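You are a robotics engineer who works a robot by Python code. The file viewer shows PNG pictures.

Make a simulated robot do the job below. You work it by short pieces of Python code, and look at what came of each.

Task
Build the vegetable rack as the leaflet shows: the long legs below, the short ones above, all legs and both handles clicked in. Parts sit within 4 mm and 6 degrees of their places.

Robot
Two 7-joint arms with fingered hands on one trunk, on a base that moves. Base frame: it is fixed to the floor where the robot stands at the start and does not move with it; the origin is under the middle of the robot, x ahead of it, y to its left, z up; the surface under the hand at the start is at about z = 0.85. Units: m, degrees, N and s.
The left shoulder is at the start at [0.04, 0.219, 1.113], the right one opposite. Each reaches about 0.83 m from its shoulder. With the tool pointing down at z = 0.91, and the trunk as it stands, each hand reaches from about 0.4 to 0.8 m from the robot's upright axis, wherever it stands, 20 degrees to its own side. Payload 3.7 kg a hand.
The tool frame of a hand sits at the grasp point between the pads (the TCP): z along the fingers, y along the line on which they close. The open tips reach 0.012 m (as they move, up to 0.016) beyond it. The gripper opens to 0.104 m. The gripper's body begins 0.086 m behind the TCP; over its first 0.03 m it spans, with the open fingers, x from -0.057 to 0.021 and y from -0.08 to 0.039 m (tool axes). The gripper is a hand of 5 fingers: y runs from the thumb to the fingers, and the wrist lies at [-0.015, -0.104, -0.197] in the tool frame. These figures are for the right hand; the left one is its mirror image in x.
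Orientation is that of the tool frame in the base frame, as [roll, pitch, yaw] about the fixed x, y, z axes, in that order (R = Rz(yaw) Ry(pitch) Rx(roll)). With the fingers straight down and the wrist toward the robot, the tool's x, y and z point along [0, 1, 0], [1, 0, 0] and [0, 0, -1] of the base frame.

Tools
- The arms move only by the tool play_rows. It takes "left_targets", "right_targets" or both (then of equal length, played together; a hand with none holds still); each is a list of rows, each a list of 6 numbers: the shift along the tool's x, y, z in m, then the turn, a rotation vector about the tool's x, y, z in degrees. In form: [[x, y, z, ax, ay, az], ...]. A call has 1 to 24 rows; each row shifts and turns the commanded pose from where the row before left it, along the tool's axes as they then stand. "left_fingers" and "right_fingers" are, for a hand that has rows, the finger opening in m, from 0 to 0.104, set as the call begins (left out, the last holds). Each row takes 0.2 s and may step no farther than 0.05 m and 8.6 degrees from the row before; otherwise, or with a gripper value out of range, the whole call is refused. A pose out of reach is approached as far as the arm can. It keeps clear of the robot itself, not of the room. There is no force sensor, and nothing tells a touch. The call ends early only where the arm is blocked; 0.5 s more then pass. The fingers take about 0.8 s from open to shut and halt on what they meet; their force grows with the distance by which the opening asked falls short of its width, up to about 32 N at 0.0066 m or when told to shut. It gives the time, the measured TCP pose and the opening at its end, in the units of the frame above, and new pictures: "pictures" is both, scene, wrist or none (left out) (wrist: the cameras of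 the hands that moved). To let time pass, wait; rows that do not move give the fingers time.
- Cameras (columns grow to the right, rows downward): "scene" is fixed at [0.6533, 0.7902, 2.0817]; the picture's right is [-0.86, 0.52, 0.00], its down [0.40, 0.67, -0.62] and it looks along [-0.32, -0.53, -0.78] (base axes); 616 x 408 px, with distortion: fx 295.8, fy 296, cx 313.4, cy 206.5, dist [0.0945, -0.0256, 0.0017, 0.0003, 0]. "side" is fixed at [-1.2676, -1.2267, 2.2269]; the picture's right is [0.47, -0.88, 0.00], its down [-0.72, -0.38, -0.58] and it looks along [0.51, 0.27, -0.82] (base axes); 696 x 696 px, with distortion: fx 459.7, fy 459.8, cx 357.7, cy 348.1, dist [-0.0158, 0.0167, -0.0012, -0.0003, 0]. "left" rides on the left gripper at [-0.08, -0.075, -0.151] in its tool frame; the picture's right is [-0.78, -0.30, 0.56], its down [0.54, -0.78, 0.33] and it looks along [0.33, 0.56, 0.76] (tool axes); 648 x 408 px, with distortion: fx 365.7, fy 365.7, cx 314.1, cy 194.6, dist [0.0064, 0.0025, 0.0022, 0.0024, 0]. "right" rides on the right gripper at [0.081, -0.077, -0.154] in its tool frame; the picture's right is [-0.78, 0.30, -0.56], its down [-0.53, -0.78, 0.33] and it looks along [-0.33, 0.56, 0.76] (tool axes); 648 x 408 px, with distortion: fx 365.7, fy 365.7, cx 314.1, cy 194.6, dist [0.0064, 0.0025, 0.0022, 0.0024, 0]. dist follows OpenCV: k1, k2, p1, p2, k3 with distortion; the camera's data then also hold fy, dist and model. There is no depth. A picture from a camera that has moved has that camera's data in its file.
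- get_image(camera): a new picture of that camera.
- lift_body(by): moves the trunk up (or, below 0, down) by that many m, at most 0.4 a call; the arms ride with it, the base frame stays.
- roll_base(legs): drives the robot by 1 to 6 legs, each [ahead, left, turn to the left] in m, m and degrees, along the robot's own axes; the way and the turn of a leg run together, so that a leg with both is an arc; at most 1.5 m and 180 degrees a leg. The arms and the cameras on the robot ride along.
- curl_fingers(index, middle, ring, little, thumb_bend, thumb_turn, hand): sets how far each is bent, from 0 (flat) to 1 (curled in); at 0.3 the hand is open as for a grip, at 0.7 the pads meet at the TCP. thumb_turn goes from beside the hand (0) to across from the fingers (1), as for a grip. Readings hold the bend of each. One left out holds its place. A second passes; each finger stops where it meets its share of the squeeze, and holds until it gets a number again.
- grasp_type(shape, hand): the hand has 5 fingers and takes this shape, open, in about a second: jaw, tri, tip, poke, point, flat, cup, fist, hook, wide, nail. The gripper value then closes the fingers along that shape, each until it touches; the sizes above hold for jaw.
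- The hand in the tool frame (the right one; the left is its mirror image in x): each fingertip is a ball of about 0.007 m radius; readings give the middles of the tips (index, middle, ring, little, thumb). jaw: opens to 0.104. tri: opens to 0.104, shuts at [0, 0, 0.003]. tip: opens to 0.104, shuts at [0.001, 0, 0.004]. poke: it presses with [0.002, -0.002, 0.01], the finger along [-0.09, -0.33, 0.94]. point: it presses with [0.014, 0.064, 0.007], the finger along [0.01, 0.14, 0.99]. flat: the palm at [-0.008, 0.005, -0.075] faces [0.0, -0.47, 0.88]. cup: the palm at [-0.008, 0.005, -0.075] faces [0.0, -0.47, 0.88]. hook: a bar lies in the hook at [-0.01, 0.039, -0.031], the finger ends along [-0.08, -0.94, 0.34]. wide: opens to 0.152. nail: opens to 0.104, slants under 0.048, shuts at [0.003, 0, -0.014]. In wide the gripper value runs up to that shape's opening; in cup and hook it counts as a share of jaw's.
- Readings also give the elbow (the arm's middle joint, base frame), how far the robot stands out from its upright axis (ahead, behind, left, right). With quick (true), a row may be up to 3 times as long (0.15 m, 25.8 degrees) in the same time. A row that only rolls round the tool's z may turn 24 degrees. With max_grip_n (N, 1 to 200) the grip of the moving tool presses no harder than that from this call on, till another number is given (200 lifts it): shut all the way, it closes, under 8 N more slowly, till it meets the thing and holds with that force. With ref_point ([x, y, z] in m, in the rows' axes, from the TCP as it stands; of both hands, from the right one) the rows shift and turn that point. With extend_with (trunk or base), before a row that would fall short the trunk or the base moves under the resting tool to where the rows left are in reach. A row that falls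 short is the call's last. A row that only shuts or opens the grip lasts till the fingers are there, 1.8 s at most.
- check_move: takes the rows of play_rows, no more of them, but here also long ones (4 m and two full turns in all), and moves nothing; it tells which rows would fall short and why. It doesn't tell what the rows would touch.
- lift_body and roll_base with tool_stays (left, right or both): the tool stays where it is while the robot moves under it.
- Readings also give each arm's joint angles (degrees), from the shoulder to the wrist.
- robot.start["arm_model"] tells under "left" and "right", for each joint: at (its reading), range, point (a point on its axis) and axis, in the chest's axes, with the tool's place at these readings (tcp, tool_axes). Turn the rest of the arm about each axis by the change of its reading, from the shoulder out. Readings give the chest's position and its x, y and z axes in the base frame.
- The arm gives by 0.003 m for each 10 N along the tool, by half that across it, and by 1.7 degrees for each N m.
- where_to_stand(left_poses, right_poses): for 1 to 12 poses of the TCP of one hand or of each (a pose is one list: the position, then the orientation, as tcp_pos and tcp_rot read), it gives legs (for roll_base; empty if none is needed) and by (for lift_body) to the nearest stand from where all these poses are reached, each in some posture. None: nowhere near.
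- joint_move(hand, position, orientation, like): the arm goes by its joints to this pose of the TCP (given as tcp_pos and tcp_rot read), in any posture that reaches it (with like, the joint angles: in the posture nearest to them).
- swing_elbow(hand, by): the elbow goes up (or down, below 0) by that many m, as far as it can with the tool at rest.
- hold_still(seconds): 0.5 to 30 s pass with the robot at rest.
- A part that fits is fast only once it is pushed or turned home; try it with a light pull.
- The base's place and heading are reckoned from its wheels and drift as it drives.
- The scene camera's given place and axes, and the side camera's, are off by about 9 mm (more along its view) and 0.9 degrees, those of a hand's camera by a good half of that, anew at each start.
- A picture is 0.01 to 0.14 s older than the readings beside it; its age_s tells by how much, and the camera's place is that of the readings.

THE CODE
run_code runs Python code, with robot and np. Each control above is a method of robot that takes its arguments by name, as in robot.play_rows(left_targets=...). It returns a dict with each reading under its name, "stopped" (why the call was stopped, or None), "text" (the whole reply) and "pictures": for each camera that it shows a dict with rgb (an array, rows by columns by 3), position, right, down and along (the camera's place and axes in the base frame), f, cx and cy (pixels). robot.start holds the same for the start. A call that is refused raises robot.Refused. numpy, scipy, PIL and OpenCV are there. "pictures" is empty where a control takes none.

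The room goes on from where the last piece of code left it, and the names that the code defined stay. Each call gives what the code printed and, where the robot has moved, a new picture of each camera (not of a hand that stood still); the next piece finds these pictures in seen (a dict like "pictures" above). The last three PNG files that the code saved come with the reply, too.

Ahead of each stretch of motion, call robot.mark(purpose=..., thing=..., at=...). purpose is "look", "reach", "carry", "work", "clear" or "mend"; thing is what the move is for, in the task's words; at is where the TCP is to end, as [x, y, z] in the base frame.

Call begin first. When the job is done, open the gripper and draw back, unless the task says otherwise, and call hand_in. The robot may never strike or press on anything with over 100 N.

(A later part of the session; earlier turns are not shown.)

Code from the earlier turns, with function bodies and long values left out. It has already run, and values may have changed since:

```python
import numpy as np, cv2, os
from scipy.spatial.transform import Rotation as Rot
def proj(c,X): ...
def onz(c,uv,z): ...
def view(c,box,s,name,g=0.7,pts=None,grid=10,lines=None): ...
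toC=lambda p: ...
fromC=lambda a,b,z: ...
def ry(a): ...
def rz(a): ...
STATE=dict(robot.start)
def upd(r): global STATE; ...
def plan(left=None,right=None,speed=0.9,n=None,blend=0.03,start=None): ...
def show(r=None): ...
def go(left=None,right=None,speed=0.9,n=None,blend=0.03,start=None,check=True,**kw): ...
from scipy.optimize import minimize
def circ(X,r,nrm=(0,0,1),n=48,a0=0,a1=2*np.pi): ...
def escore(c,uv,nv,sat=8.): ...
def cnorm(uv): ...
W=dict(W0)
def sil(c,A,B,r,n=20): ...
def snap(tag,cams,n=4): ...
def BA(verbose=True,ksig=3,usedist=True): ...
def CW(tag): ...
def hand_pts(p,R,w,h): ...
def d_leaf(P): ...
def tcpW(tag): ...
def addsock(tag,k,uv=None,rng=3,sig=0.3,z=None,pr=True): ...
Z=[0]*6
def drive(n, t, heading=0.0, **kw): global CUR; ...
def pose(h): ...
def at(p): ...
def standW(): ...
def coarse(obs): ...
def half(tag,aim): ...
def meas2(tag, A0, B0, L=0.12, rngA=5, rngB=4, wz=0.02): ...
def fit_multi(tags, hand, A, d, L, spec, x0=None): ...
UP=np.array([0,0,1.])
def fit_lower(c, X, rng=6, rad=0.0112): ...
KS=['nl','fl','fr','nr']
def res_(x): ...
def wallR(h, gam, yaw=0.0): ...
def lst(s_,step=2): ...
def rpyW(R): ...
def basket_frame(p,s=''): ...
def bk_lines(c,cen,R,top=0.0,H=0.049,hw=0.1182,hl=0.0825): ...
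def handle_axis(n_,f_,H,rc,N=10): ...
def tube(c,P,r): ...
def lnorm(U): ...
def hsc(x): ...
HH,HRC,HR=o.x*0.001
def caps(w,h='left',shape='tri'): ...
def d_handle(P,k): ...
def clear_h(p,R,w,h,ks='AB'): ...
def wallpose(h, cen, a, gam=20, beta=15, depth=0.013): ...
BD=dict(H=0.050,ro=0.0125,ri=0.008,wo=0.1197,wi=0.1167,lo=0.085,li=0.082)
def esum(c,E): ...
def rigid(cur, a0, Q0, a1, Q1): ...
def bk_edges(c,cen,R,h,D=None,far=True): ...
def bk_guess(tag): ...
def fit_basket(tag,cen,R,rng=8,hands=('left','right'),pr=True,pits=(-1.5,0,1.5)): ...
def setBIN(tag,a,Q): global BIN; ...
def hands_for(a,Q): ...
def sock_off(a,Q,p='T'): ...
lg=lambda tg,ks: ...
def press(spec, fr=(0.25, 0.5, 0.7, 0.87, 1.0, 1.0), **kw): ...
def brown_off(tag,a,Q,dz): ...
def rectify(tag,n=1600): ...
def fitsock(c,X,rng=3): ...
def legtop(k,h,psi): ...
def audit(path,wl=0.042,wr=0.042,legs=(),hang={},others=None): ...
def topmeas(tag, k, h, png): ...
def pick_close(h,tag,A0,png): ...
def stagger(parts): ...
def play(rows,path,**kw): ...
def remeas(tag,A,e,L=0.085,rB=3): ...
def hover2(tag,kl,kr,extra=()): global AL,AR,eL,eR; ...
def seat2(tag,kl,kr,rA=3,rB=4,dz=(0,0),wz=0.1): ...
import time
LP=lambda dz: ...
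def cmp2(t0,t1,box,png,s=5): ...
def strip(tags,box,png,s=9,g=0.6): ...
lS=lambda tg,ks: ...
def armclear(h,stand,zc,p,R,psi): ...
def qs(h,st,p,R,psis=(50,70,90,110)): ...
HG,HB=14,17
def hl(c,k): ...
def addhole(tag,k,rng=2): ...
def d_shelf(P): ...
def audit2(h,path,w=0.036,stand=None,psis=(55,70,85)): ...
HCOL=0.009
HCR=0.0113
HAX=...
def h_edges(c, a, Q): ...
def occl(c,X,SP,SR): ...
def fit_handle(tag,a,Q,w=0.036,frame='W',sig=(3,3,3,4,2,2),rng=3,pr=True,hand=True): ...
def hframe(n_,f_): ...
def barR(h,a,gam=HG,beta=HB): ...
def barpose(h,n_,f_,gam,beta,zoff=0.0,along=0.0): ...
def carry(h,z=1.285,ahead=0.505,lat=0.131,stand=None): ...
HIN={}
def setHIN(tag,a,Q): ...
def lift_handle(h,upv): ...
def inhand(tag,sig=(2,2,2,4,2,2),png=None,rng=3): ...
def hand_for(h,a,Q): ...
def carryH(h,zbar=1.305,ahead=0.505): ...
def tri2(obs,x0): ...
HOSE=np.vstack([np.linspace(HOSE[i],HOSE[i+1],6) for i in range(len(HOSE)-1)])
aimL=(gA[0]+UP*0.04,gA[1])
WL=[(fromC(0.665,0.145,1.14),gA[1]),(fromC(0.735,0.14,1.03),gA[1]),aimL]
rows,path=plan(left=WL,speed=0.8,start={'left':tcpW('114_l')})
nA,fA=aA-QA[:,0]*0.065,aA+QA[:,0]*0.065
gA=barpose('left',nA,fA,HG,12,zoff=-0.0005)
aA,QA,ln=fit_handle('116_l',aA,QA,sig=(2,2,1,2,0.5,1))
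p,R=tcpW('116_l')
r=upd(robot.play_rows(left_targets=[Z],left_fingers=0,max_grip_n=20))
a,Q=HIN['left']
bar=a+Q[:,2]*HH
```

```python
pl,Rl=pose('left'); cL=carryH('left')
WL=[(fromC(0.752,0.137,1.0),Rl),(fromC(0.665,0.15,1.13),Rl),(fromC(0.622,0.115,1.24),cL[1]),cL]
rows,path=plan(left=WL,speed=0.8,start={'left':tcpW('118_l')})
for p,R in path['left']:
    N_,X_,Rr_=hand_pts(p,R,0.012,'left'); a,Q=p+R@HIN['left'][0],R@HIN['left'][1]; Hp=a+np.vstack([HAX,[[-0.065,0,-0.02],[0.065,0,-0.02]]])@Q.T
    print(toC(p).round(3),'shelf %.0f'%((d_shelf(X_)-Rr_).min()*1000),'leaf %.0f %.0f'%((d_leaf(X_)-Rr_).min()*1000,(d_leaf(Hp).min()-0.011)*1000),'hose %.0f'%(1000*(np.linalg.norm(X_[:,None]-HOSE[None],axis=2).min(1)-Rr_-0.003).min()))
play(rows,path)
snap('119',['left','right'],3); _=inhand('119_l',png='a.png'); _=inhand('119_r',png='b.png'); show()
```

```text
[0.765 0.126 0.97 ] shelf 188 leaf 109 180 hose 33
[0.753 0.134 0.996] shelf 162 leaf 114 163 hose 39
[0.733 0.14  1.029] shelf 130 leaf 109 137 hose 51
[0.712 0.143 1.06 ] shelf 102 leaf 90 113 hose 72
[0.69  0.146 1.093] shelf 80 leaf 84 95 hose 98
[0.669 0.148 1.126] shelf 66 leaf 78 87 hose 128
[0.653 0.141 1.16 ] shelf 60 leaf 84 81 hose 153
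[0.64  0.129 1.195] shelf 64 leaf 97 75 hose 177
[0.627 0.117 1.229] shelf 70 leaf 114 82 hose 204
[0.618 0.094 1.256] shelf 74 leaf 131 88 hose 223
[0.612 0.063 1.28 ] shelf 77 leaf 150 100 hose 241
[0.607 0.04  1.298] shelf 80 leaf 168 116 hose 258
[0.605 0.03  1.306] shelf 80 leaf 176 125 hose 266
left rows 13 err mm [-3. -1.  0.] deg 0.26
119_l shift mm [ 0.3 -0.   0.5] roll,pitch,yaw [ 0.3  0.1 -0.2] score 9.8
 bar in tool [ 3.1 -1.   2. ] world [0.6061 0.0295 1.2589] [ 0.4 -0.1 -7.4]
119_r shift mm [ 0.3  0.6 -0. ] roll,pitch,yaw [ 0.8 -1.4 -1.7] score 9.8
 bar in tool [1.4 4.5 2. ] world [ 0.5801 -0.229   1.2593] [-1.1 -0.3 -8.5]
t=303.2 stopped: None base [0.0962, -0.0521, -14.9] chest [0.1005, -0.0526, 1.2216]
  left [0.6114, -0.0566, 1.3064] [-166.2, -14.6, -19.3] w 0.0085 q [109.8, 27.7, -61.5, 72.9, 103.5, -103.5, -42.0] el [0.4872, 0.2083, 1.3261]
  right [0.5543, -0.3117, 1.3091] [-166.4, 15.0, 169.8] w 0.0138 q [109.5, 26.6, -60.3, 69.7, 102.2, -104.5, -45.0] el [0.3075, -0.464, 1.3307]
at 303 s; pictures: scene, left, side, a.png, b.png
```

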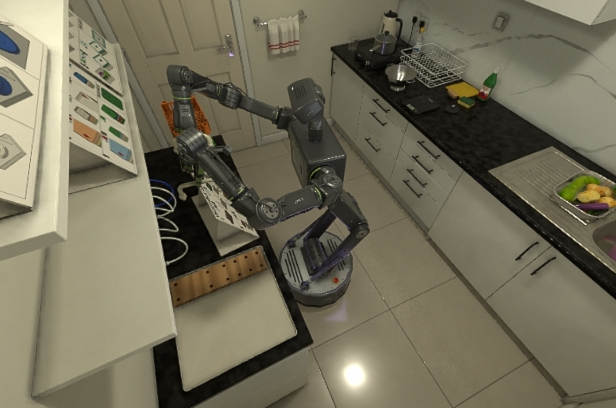

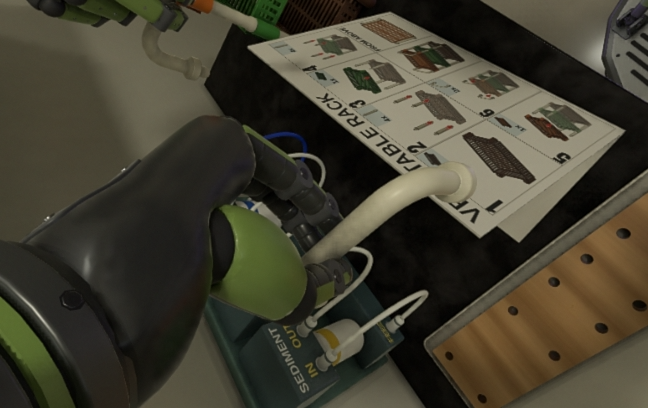

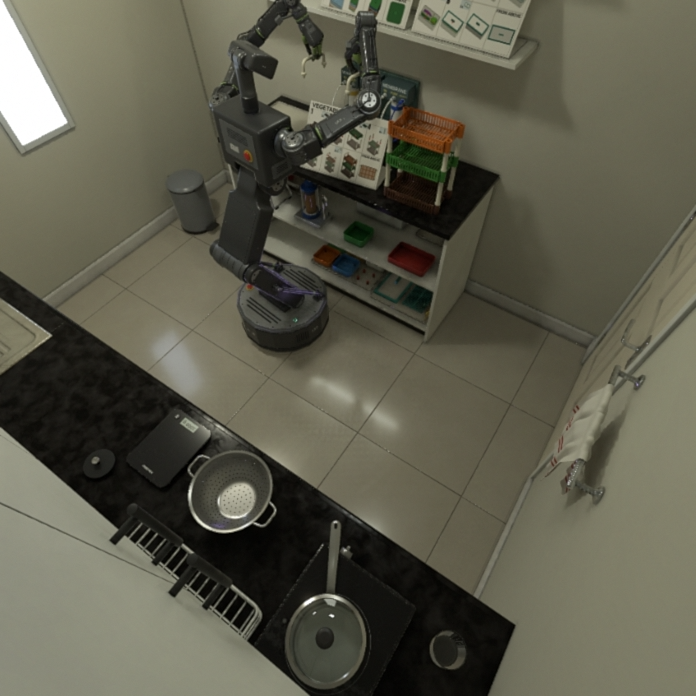

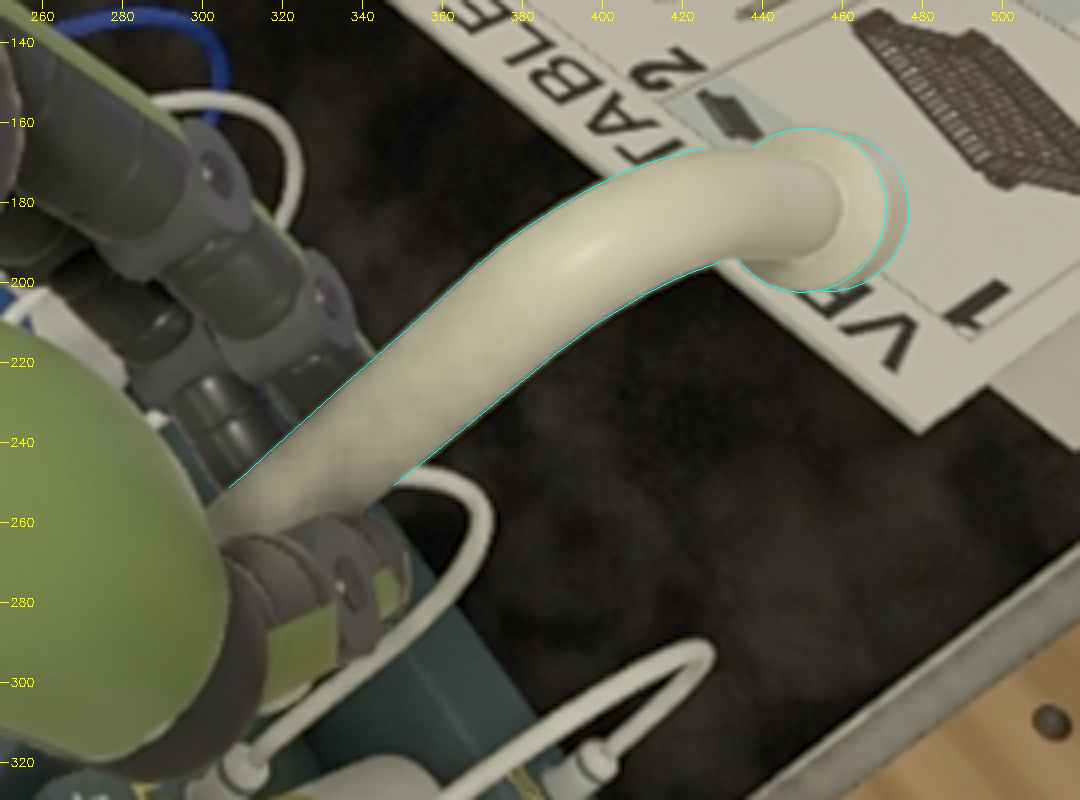

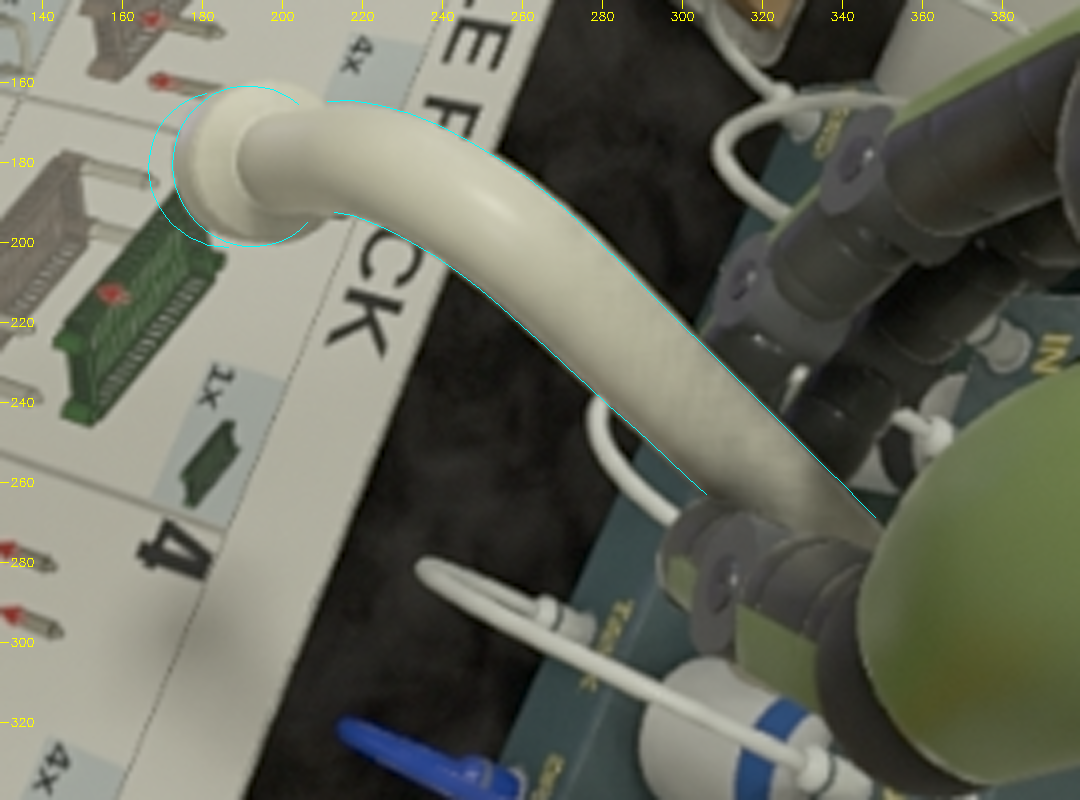

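```python
def h_edges(c,a,Q,peg=False):
    P=a+HAX@Q.T; T=np.gradient(P,axis=0); T/=np.linalg.norm(T,axis=1)[:,None]; V=P-c['position']; V/=np.linalg.norm(V,axis=1)[:,None]; S_=np.cross(T,V); s=np.linalg.norm(S_,axis=1); S_/=s[:,None]
    out=[('t1',P+S_*HR,s>0.45,4.),('t2',P-S_*HR,s>0.45,4.)]; up=Q[:,2]
    for e,x in(('n',-0.065),('f',0.065)):
        F=a+Q[:,0]*x; v=c['position']-F; v-=(v@up)*up; v/=np.linalg.norm(v)
        U=circ(F,HCR,up); out.append(('top'+e,U,np.ones(len(U),bool),1.5))
        U=circ(F-up*HCOL,HCR,up); out.append(('bot'+e,U,(U-F)@v>0.001,1.5))
        U=circ(F+up*0.0005,HR,up); out.append(('root'+e,U,(U-F)@v>0.001,1.))
    return out
def stereo(tag,h,a=None,Q=None,sig=(2,2,2,4,4,3),cw=1.5,pr=True,w=0.012,world=False):
    o='left' if h=='right' else 'right'; own,oth=tag+'_'+h[0],tag+'_'+o[0]; p,R=tcpW(own)
    if a is None: a,Q=p+R@HIN[h][0],R@HIN[h][1]
    cs=[CW(own),CW(oth)]; SP=[];SR=[]
    for hh,tg in((h,own),(o,oth)):
        N,P_,R_=hand_pts(*tcpW(tg),w,hh); k=N!='cam'; SP.append(P_[k]); SR.append(R_[k]+0.002)
    SP=np.vstack(SP); SR=np.concatenate(SR)
    def par(x,i=0):
        D=Q@Rot.from_rotvec(np.radians(x[3:6])).as_matrix(); bar=a+Q[:,2]*HH+Q@x[:3]*0.001+(Q@np.r_[x[6],0,x[7]]*0.001 if i else 0); return bar-D[:,2]*HH,D
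    def masks(x):
        MM=[]
        for i,c in enumerate(cs):
            a_,Q_=par(x,i); tubeP=a_+HAX@Q_.T; M=[]
            for nm,X,m,w_ in h_edges(c,a_,Q_):
                U=proj(c,X); M.append(m&(U[:,0]>3)&(U[:,0]<644)&(U[:,1]>3)&(U[:,1]<404)&~occl(c,X,tubeP,np.full(len(tubeP),HR*0.9))&~occl(c,X,SP,SR))
            MM.append(M)
        return MM
    def sc(x,MM,lines=False):
        s=0; L=[[],[]]
        for i,c in enumerate(cs):
            for (nm,X,_,w_),m in zip(h_edges(c,*par(x,i)),MM[i]):
                if m.sum()<3: continue
                U=proj(c,X); s+=w_*escore(c,U[m],lnorm(U)[m]).sum()/len(U)
                if lines: L[i]+=[U[j] for j in np.split(np.where(m)[0],np.where(np.diff(np.where(m)[0])>1)[0]+1) if len(j)>1]
        return L if lines else -s+0.1*np.sum((x/np.r_[sig,cw,cw])**2)
    best=None
    for pit in(-4,-2,0,2,4):
        x=np.zeros(8); x[4]=pit; M=masks(x); g=np.arange(-3,3.1,1.0)
        x[3],x[5]=min((sc(np.r_[x[:3],i,pit,j,0,0],M),i,j) for i in g*1.2 for j in g*0.8)[1:]
        o_=minimize(sc,x,args=(M,),method='BFGS',options=dict(eps=0.03,gtol=0.03,maxiter=20))
        if best is None or o_.fun<best.fun: best=o_
    x=best.x; o_=minimize(sc,x,args=(masks(x),),method='Nelder-Mead',options=dict(initial_simplex=x+np.vstack([np.zeros(8),np.eye(8)*0.5]),xatol=0.03,fatol=1e-3,maxfev=500)); x=o_.x
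    a_,Q_=par(x)
    if not world: HIN[h]=(R.T@(a_-p),R.T@Q_)
    if pr: print(tag,h,'change',x.round(1),'score %.1f'%-o_.fun,'bar in tool',((R.T@(a_+Q_[:,2]*HH-p))*1000).round(1),'world',toC(a_).round(4),Rot.from_matrix(rz(np.radians(6.4))@Q_).as_euler('xyz',degrees=True).round(1))
    return a_,Q_,sc(x,masks(x),True)
def show2(tag,LL,LR):
    from PIL import Image
    for tg,own,oth,boxes,png in((tag+'_l',LL[0],LR[1],((290,130,510,290),(90,0,250,116)),'a.png'),(tag+'_r',LR[0],LL[1],((130,130,350,290),(400,0,560,116)),'b.png')):
        view(CW(tg),boxes[0],4,png,grid=20,lines=own,g=0.7); i1=Image.open(png).copy(); view(CW(tg),boxes[1],5,png,grid=20,lines=oth,g=0.7); i2=Image.open(png).copy()
        im=Image.new('RGB',(max(i1.width,i2.width),i1.height+i2.height)); im.paste(i1,(0,0)); im.paste(i2,(0,i1.height)); im.save(png)
t0=time.time(); aL_,QL_,LL=stereo('119','left'); aR_,QR_,LR=stereo('119','right'); show2('119',LL,LR); print(time.time()-t0)
print(STATE['right_fingertips'],STATE['left_fingertips'])
```

```text
119 left change [ 0.1  0.7  1.9 -0.6  0.8 -0.1  1.7  1. ] score 17.8 bar in tool [ 3.7 -2.1  0.4] world [0.6056 0.0298 1.2608] [-0.2  0.7 -7.5]
119 right change [-0.7 -0.9  1.9  0.3 -0.9 -0.5  0.4  0.9] score 14.5 bar in tool [1.6 3.3 0.2] world [ 0.5801 -0.2296  1.2612] [-0.8 -1.3 -8.9]
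76.72836470603943
[[0.0079, 0.0121, 0.0035], [-0.0094, 0.0137, 0.0021], [-0.025, -0.0039, -0.0665], [-0.0371, -0.0063, -0.0714], [-0.0002, -0.0095, 0.0012]] [[-0.0081, 0.0086, 0.0034], [0.0095, 0.0103, 0.0033], [0.0249, -0.0038, -0.0658], [0.0365, -0.0057, -0.0709], [0.0001, -0.0126, 0.0018]]
at 303 s; pictures: a.png, b.png
```

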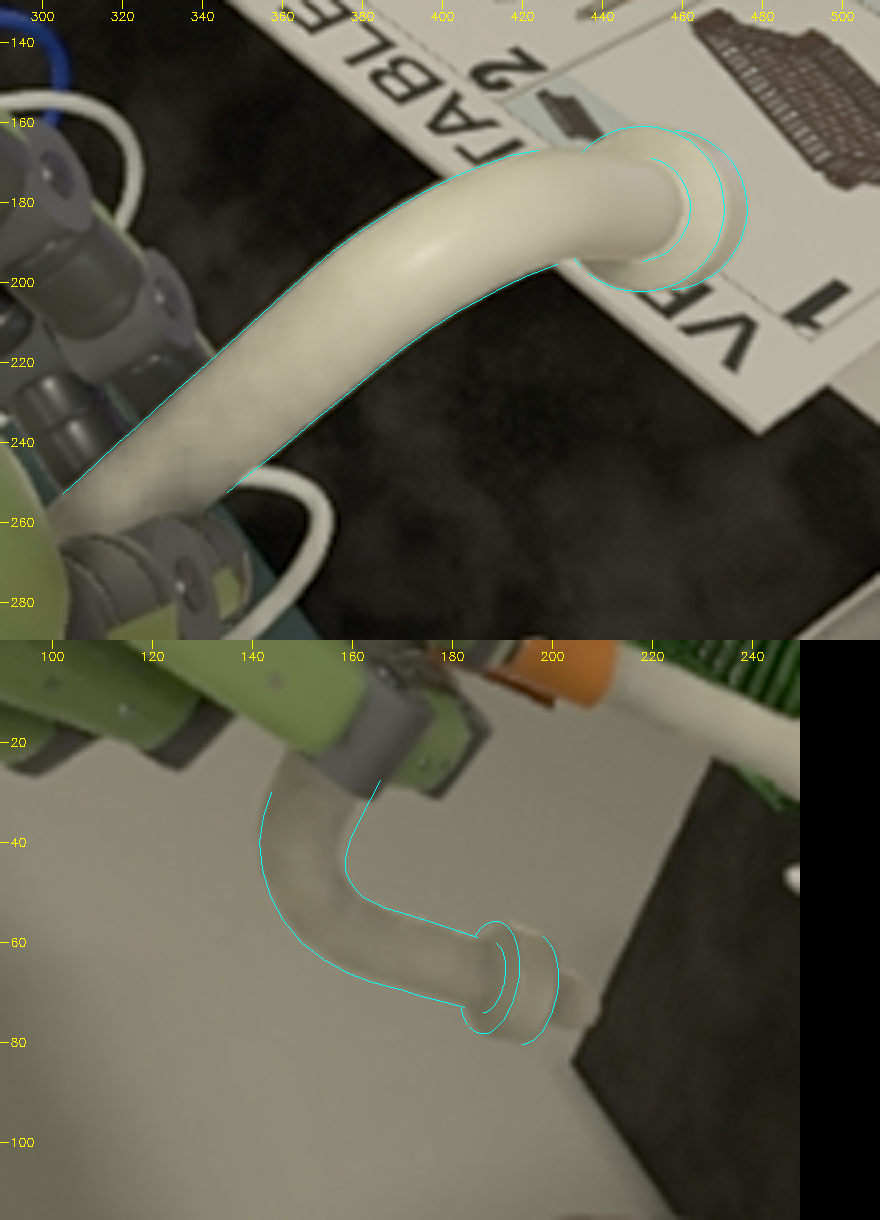

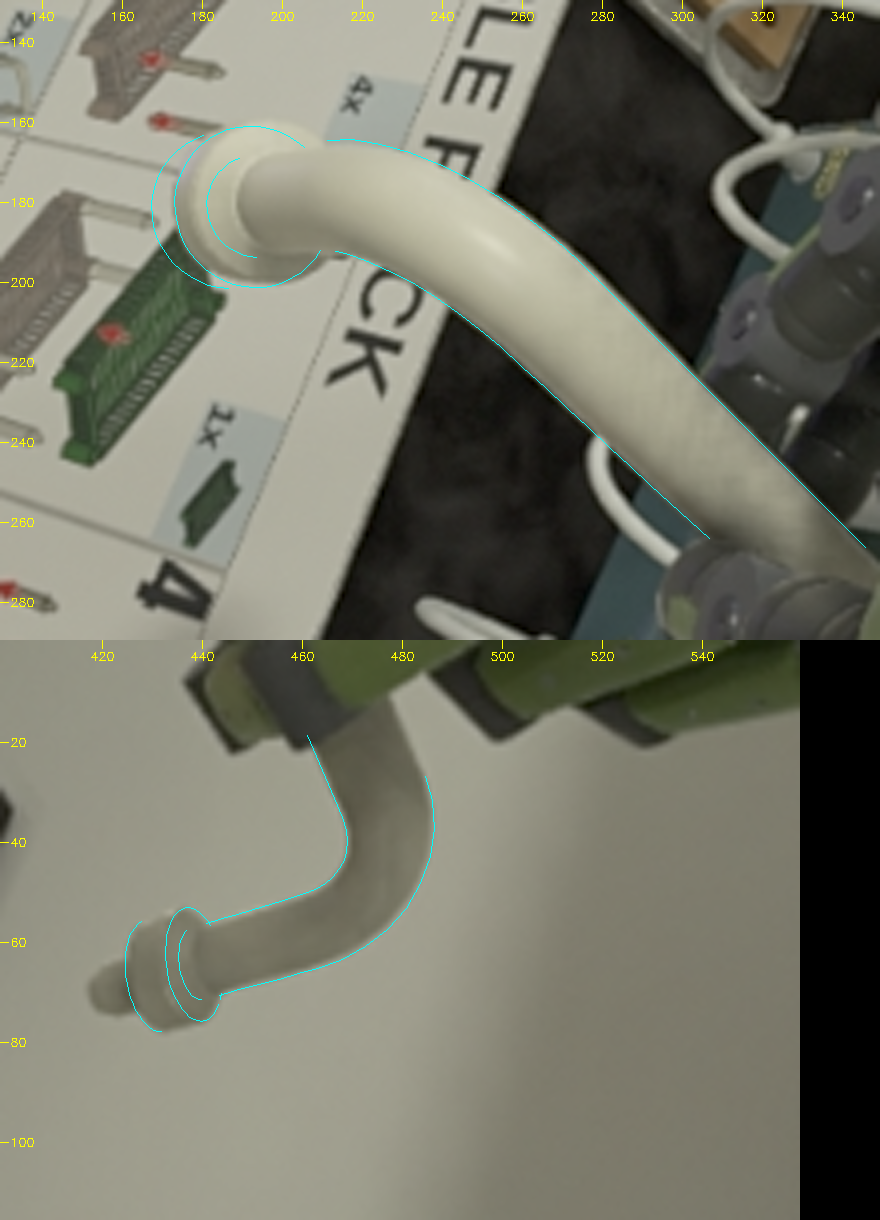

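```python
robot.mark(purpose='carry',thing='handles onto the top basket',at=at((W['onr']+W['ofr'])/2+UP*0.056))
r=drive(0.062,-0.592,heading=1.5); show()
snap('120',['left','right'],3)
for tg,nm in(('120_r','a.png'),('120_l','b.png')):
    c=CW(tg); view(c,(0,0,648,408),2,nm,grid=50,lines=[proj(c,circ(W['o'+k],0.0125,UP)) for k in KS],g=0.6)
    print(tg,{k:proj(c,W['o'+k])[0].round() for k in KS})
```

```text
drove [-0.002 -0.556] 8.6 now [ 0.057 -0.59   0.   ] -7.2 None
t=307.2 stopped: None base [-0.0089, -0.5924, -7.2] chest [-0.0049, -0.5967, 1.2216]
  left [0.5006, -0.5319, 1.3051] [-166.3, -14.6, -11.5] w 0.0085 q [109.7, 27.7, -61.4, 73.1, 103.5, -103.5, -41.9] el [0.3398, -0.2837, 1.3252]
  right [0.4774, -0.7922, 1.3078] [-166.5, 14.8, 177.7] w 0.0138 q [109.4, 26.6, -60.3, 69.7, 102.2, -104.5, -44.9] el [0.2581, -0.9818, 1.3257]
120_r {'nl': array([340., -28.]), 'fl': array([402.,  75.]), 'fr': array([296., 273.]), 'nr': array([179., 181.])}
120_l {'nl': array([483., 209.]), 'fl': array([356., 302.]), 'fr': array([237.,  95.]), 'nr': array([302.,  -9.])}
at 307 s; pictures: scene, right, left, side, a.png, b.png
```

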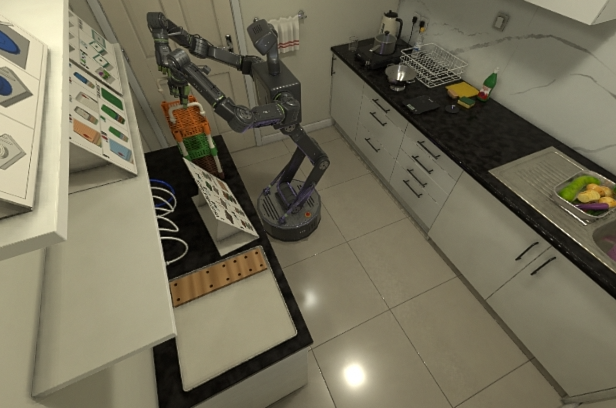

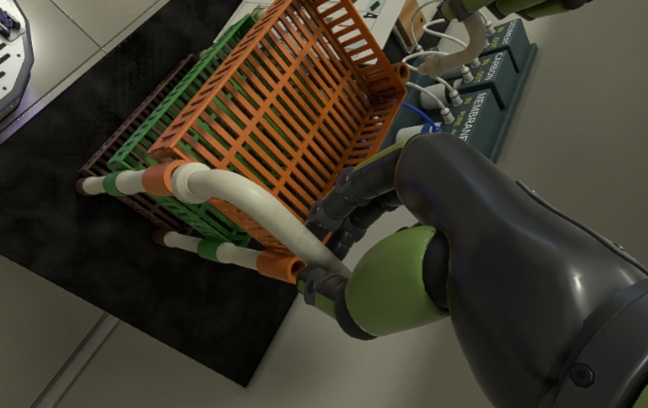

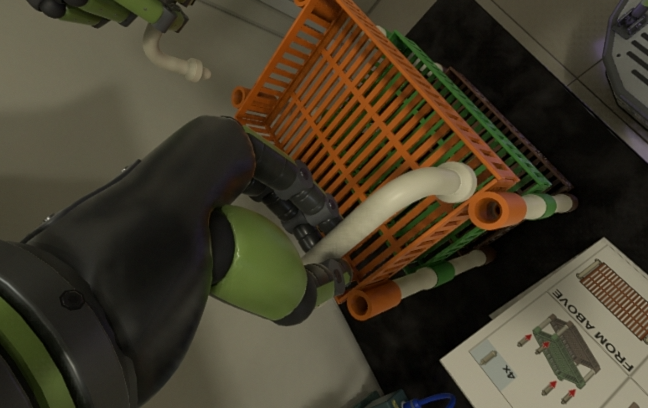

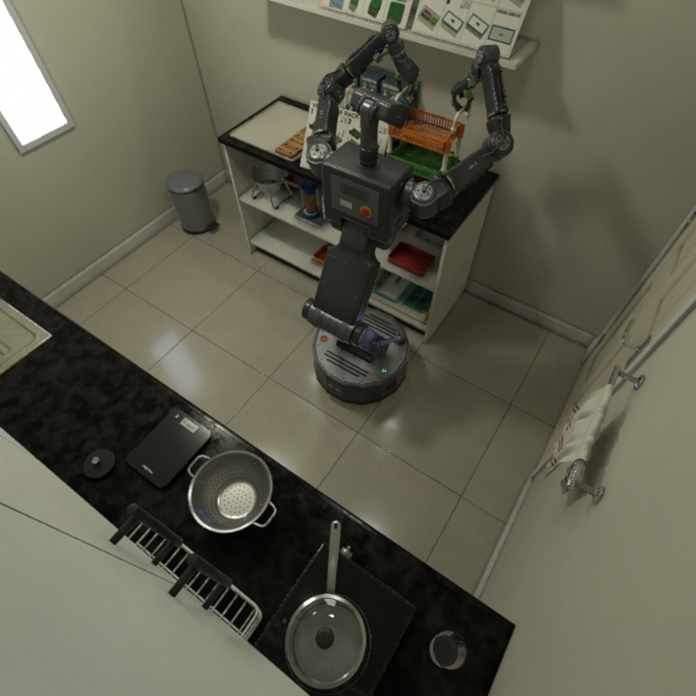

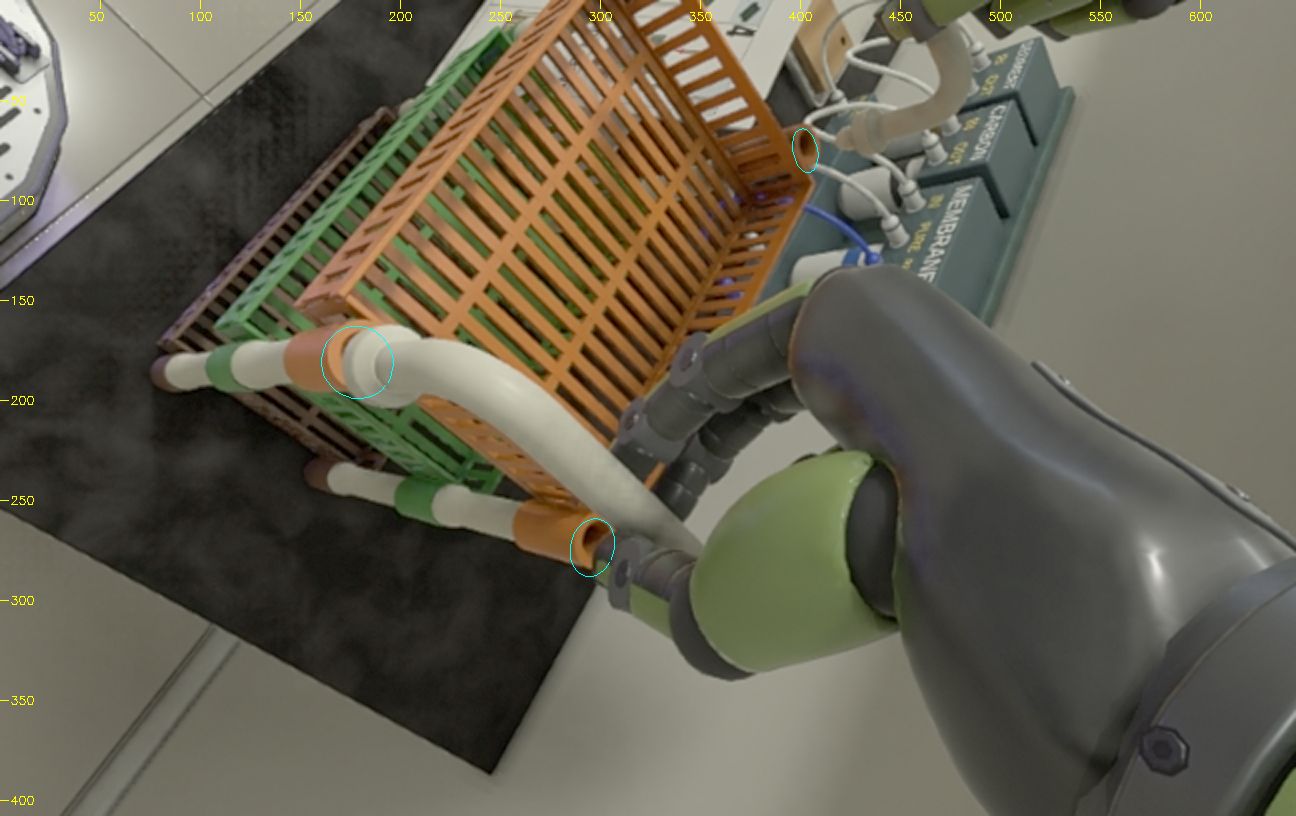

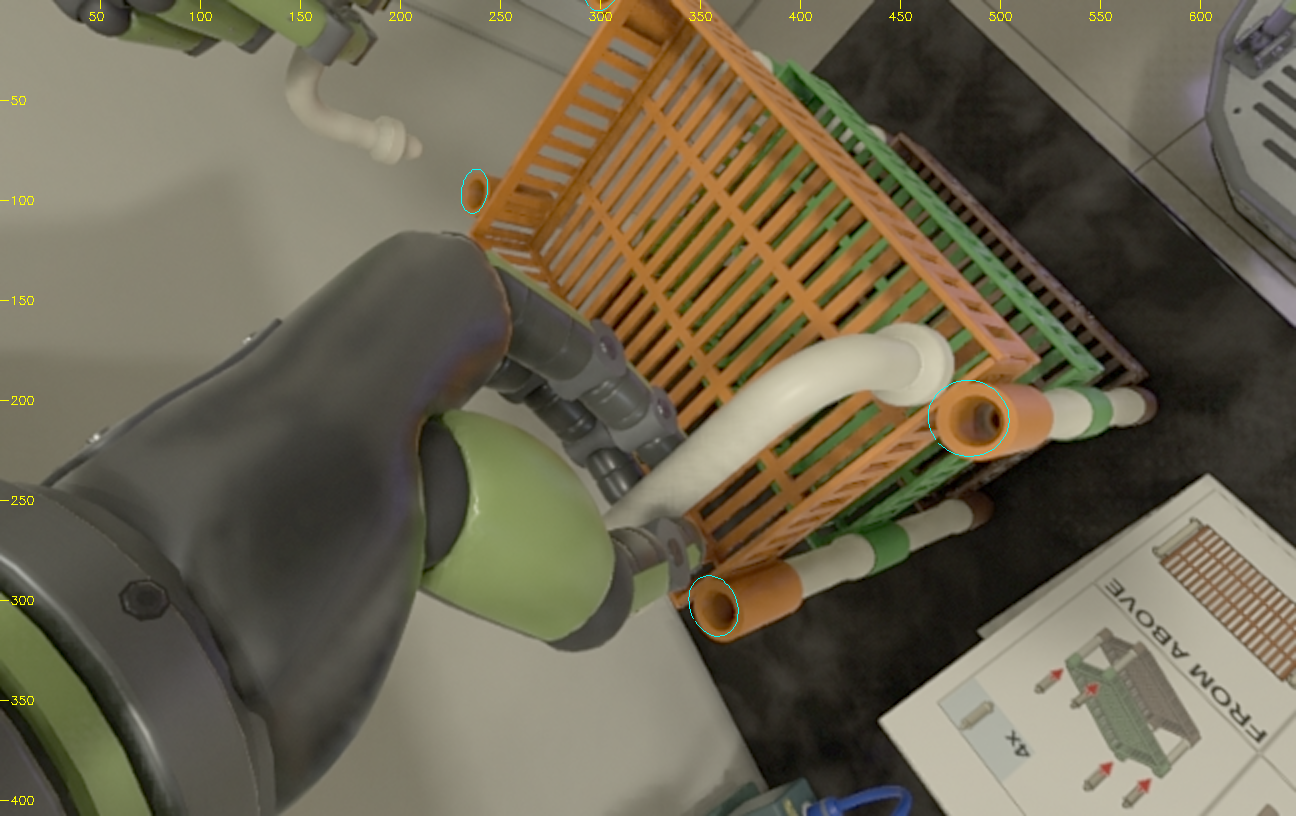

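```python
coarse([('120_l','onl',(486,210)),('120_l','ofl',(357,305)),('120_l','ofr',(237.5,97)),('120_r','ofl',(402,73))])
for k in('onl','ofl','ofr'): addsock('120_l',k)
addsock('120_r','ofl')
_=BA(ksig=5); print(toC(np.r_[standW()[:2],0]),standW()[2]+6.4)
# collar height, radius and the chamfer's height, from pictures of the handles in the holder
S_=[]
for tg,k in(('108_r','B'),('109_r','B'),('115_l','A'),('116_l','A'),('98_l','A'),('98_l','B'),('98_r','B'),('99_r','B')):
    a,Q,_=fit_handle(tg,*hframe(W['h%s_n'%k],W['h%s_f'%k]),w=0.036 if tg[:2] not in('98','99') else 0.022,sig=(2,2,1,1,0.5,0.7),rng=2,pr=False); S_.append((CW(tg),a,Q))
def arc(c,F,up,r):
    v=c['position']-F; v-=(v@up)*up; v/=np.linalg.norm(v); U=circ(F,r,up); m=(U-F)@v>0.3*r; u=proj(c,U); return escore(c,u[m],lnorm(u)[m]).mean()
for nm,r_,zs_ in(('bottom',HCR,np.arange(-0.011,-0.0059,0.0005)),('root',HR,np.arange(0.0,0.0061,0.0005))):
    sc=[np.mean([arc(c,a-Q[:,0]*0.065+Q[:,2]*z,Q[:,2],r_) for c,a,Q in S_]) for z in zs_]; print(nm,zs_[int(np.argmax(sc))],np.round(sc,2))
print([toC(a).round(4)[2] for c,a,Q in S_])
```

```text
stand [0.0036 0.0031 0.02  ] 1.14 rms 0.5
120_l onl [1.6 0.1] 1.91
120_l ofl [0.8 0.4] 1.8
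120_l ofr [ 0.3 -0.2] 1.58
120_r ofl [ 0.4 -1.6] 1.87
left [ -5.    4.7 -16.1] [-0.17 -0.5  -0.21] +- [0.3 0.3 0.4] [0.05 0.05 0.06]
right [ -2.2  -0.8 -13.2] [0.17 0.29 0.21] +- [0.4 0.3 0.4] [0.06 0.05 0.06]
0_r 3 rms 0.44 worst br_nl [-0.8 -0.7] pose noise [ 0. -0.  0.] [-0.01 -0.    0.01]
120_l 3 rms 0.02 worst ofr [0. 0.] pose noise [-0.   0.1 -0.1] [0.02 0.01 0.01]
120_r 1 rms 0.05 worst ofl [-0.   0.1] pose noise [ 0.  -0.1 -0.1] [-0.03  0.01 -0.02]
[ 0.061  -0.5864  0.    ] 0.24545917100511883
bottom -0.007499999999999996 [0.52 0.58 0.63 0.68 0.71 0.72 0.76 0.79 0.77 0.71 0.62]
root 0.004 [0.17 0.22 0.3  0.38 0.5  0.65 0.82 0.94 0.96 0.87 0.68 0.43 0.39]
[np.float64(0.8819), np.float64(0.8822), np.float64(0.8818), np.float64(0.8817), np.float64(0.8825), np.float64(0.8826), np.float64(0.8822), np.float64(0.8822)]
at 307 s; pictures: none, as the robot has not moved
```

```python
HCOL=0.008
def h_edges(c,a,Q,peg=False):
    P=a+HAX@Q.T; T=np.gradient(P,axis=0); T/=np.linalg.norm(T,axis=1)[:,None]; V=P-c['position']; V/=np.linalg.norm(V,axis=1)[:,None]; S_=np.cross(T,V); s=np.linalg.norm(S_,axis=1); S_/=s[:,None]
    out=[('t1',P+S_*HR,s>0.45,4.),('t2',P-S_*HR,s>0.45,4.)]; up=Q[:,2]; th=np.linspace(0,2*np.pi,48); CS=np.outer(np.cos(th),Q[:,0])+np.outer(np.sin(th),Q[:,1])
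    for e,x in(('n',-0.065),('f',0.065)):
        F=a+Q[:,0]*x; v=c['position']-F; v-=(v@up)*up; v/=np.linalg.norm(v); m=CS@v>0.1
        out+=[('top'+e,F+CS*HCR,np.ones(48,bool),1.5),('bot'+e,F-up*HCOL+CS*HCR,m,2.),('root'+e,F+up*0.0038+CS*HR*1.02,m,1.5)]
    return out
def feet(h,a,Q):
    s='l' if h=='left' else 'r'
    print(h,'collar underside - socket top, mm:',*[(k,((toC(a+Q@np.array([x,0,-HCOL]))-toC(W['o'+k+s]))*1000).round(1)) for k,x in(('n',-0.065),('f',0.065))])
p,R=tcpW('120_r'); a,Q=p+R@HIN['right'][0],R@HIN['right'][1]; D=Q@ry(np.radians(-3)); a=a+Q[:,2]*HH-D[:,2]*HH
t0=time.time(); aL_,QL_,LL=stereo('120','left'); aR_,QR_,LR=stereo('120','right',a,D); show2('120',LL,LR); print(time.time()-t0)
feet('left',aL_,QL_); feet('right',aR_,QR_)
```

```text
120 left change [ 0.   0.  -0.3  0.2  0.5 -0.   0.6  1.3] score 19.2 bar in tool [ 3.6 -2.1  0.7] world [ 0.5606 -0.4582  1.2598] [-0.1  1.2  0. ]
120 right change [ 2.4 -0.8  1.4  2.2  4.9  1.4 -0.7  1.3] score 16.8 bar in tool [-0.9  2.1 -0.5] world [ 0.5697 -0.7174  1.2615] [1.5 0.6 0.1]
77.80485153198242
left collar underside - socket top, mm: ('n', array([ -8.2, -15.7,  48.4])) ('f', array([ -8.1, -19.7,  45.7]))
right collar underside - socket top, mm: ('n', array([ -7. , -13. ,  49.4])) ('f', array([ -6.9, -16.7,  48. ]))
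at 307 s; pictures: a.png, b.png
```

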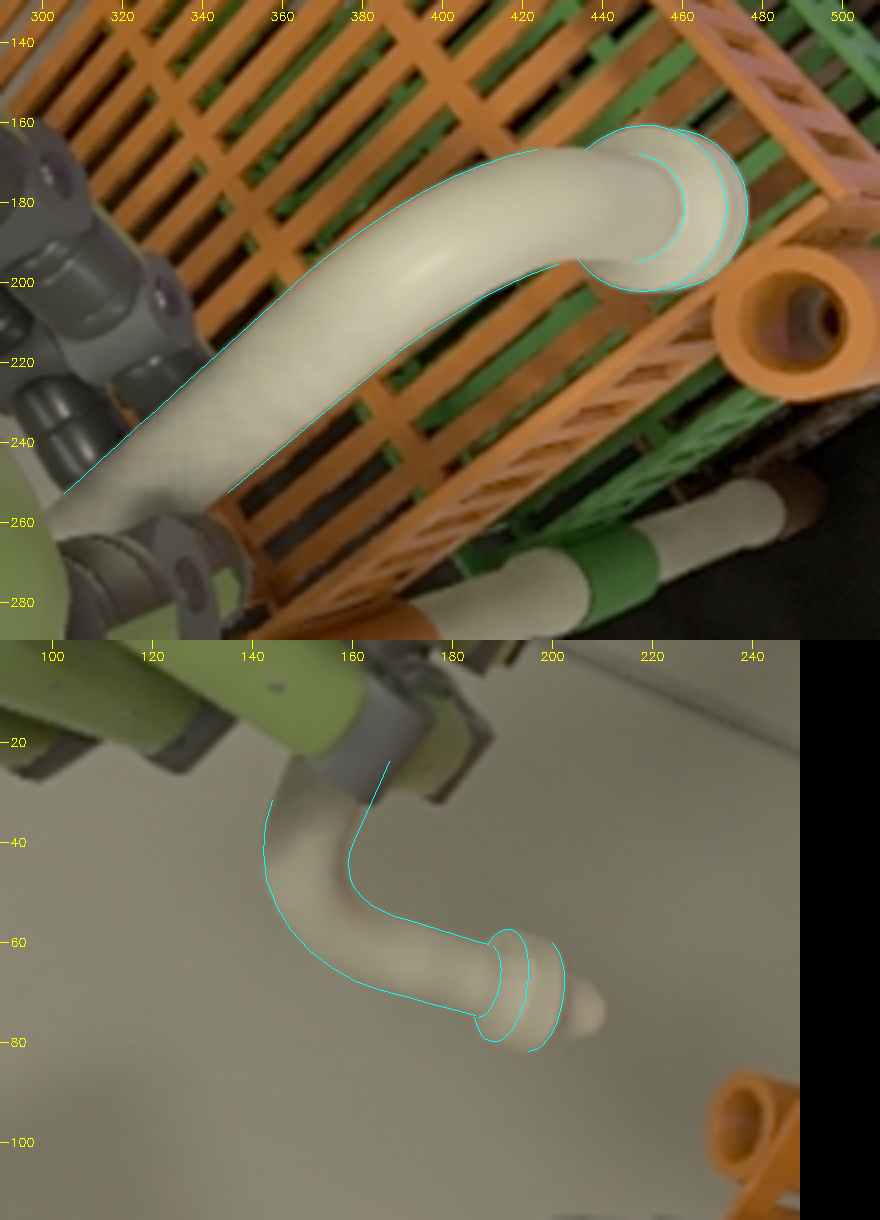

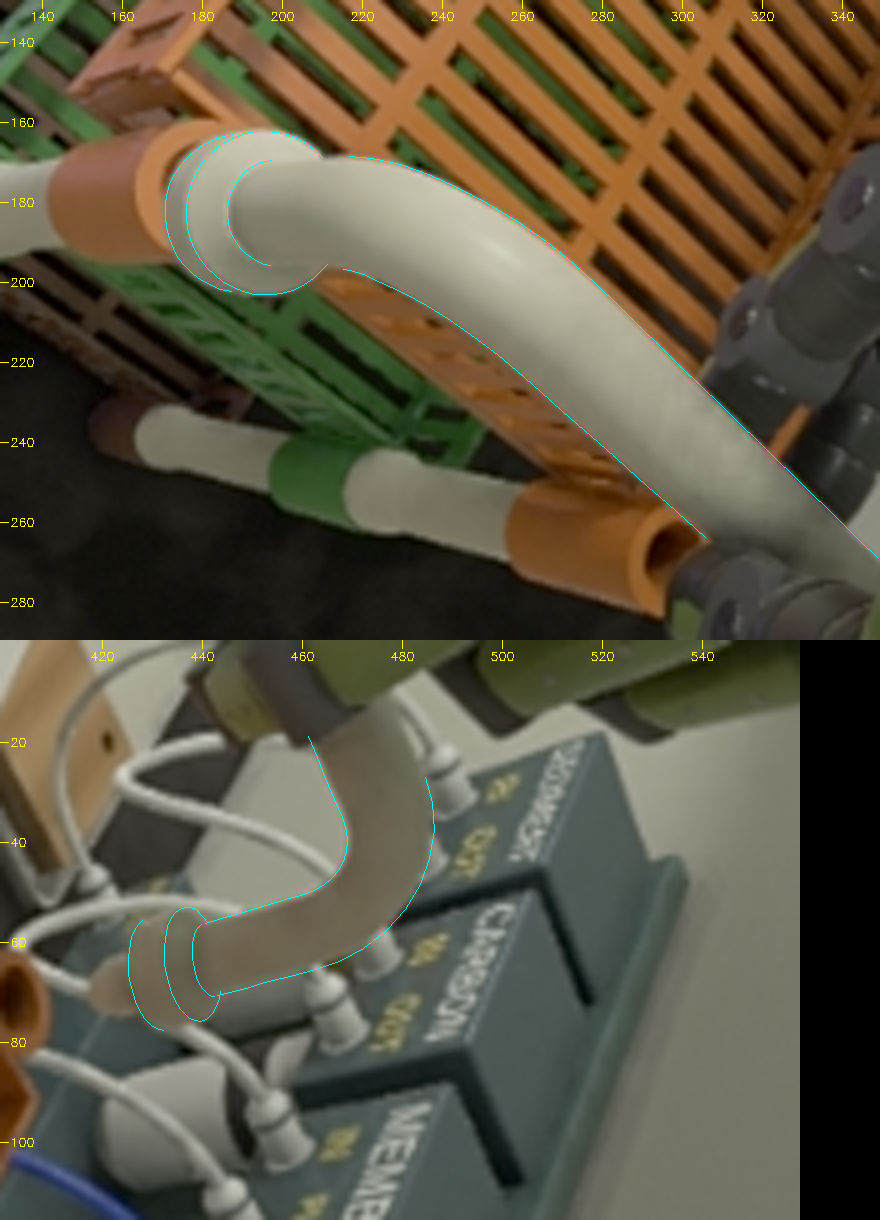

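```python
def hseat(h,dz):
    s='l' if h=='left' else 'r'; a,Q=hframe(W['on'+s],np.r_[W['of'+s][:2],W['on'+s][2]]); return hand_for(h,a+UP*(HCOL+dz),Q)
aims={h:hseat(h,0.024) for h in HIN}
for h in aims: print(qs(h,standW(),*aims[h],psis=(70,90)))
r=go(left=[aims['left']],right=[aims['right']],n=4,start={h:tcpW('120_'+h[0]) for h in aims})
snap('121',['left','right'],3)
def sock_side(tag,k,rng=3):
    # a socket whose mouth is hidden: by its lower end and its sides
    c=CW(tag); S_=W[k]; U=proj(c,circ(S_-UP*BD['H'],0.0125,UP)); dd=U.mean(0)-proj(c,S_)[0]; dd/=np.linalg.norm(dd); V=U-U.mean(0); m=V@dd>0.1*np.linalg.norm(V,axis=1)
    sl=sil(c,S_-UP*0.012,S_-UP*0.046,0.0125); P=[(U[m],cnorm(U)[m],2.)]+[(l_,lnorm(l_),1.) for l_ in sl]
    f=lambda d:-sum(w_*escore(c,u+d,n_).mean() for u,n_,w_ in P); g=np.arange(-rng,rng+.1,0.5); b=min((f(np.array([i,j])),i,j) for i in g for j in g)
    d=minimize(f,np.array(b[1:]),method='Nelder-Mead',options=dict(initial_simplex=np.array(b[1:])+np.array([[0,0],[.3,0],[0,.3]]))).x
    X=onz(c,[proj(c,S_-UP*0.04)[0]+d],S_[2]-0.04)[0]+UP*0.04; print(tag,k,'px',d.round(1),'mm',((toC(X)-toC(S_))*1000)[:2].round(1),'%.1f'%-f(d)); return X,[u+d for u,n_,w_ in P]
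ex={'l':[],'r':[]}
for tg,k in(('121_l','onl'),('121_l','ofl'),('121_r','onr'),('121_r','ofr')): ex[tg[-1]]+=sock_side(tg,k)[1]
ex['l']+=addsock('121_l','ofr'); ex['r']+=addsock('121_r','ofl')
aL_,QL_,LL=stereo('121','left',sig=(1.5,1.5,1.5,3,3,2)); aR_,QR_,LR=stereo('121','right',sig=(1.5,1.5,1.5,3,3,2))
feet('left',aL_,QL_); feet('right',aR_,QR_)
show2('121',[LL[0]+ex['l'],LL[1]+ex['r']],[LR[0]+ex['r'],LR[1]+ex['l']])
```

```text
70:m15 q4 73 q6 -100 | 90:m27 q4 73 q6 -88
70:m16 q4 78 q6 -99 | 90:m29 q4 78 q6 -86
left rows 4 err mm [1.4 1.5 1.4] deg 0.25
right rows 4 err mm [1.1 0.3 0.5] deg 0.25
121_l onl px [0.  1.2] mm [0.5 0.7] 8.6
121_l ofl px [-0.3  0.8] mm [0.7 0.4] 7.5
121_r onr px [1.4 1.6] mm [ 1.4 -0.2] 7.4
121_r ofr px [0.7 1.4] mm [ 1.4 -0.6] 7.9
121_l ofr [-0.7  0.4] 1.59
121_r ofl [0.8 0.3] 1.86
121 left change [-0.  -0.1 -0.1  0.1 -0.3 -0.   0.6  0.7] score 19.1 bar in tool [ 3.6 -1.9  0.8] world [ 0.5689 -0.439   1.238 ] [ 0.  -0.3  1.6]
121 right change [ 0.1 -0.4  1.3 -0.2  1.1 -0.1 -0.4  0.4] score 17.7 bar in tool [-1.3  1.4 -1.6] world [ 0.5767 -0.7015  1.2385] [0.  1.  1.6]
left collar underside - socket top, mm: ('n', array([ 0.4,  1.7, 24.9])) ('f', array([ 0.5,  1.2, 25.5]))
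right collar underside - socket top, mm: ('n', array([ 0.1,  1. , 26.9])) ('f', array([ 0.1,  0.8, 24.7]))
at 308 s; pictures: scene, right, left, side, a.png, b.png
```

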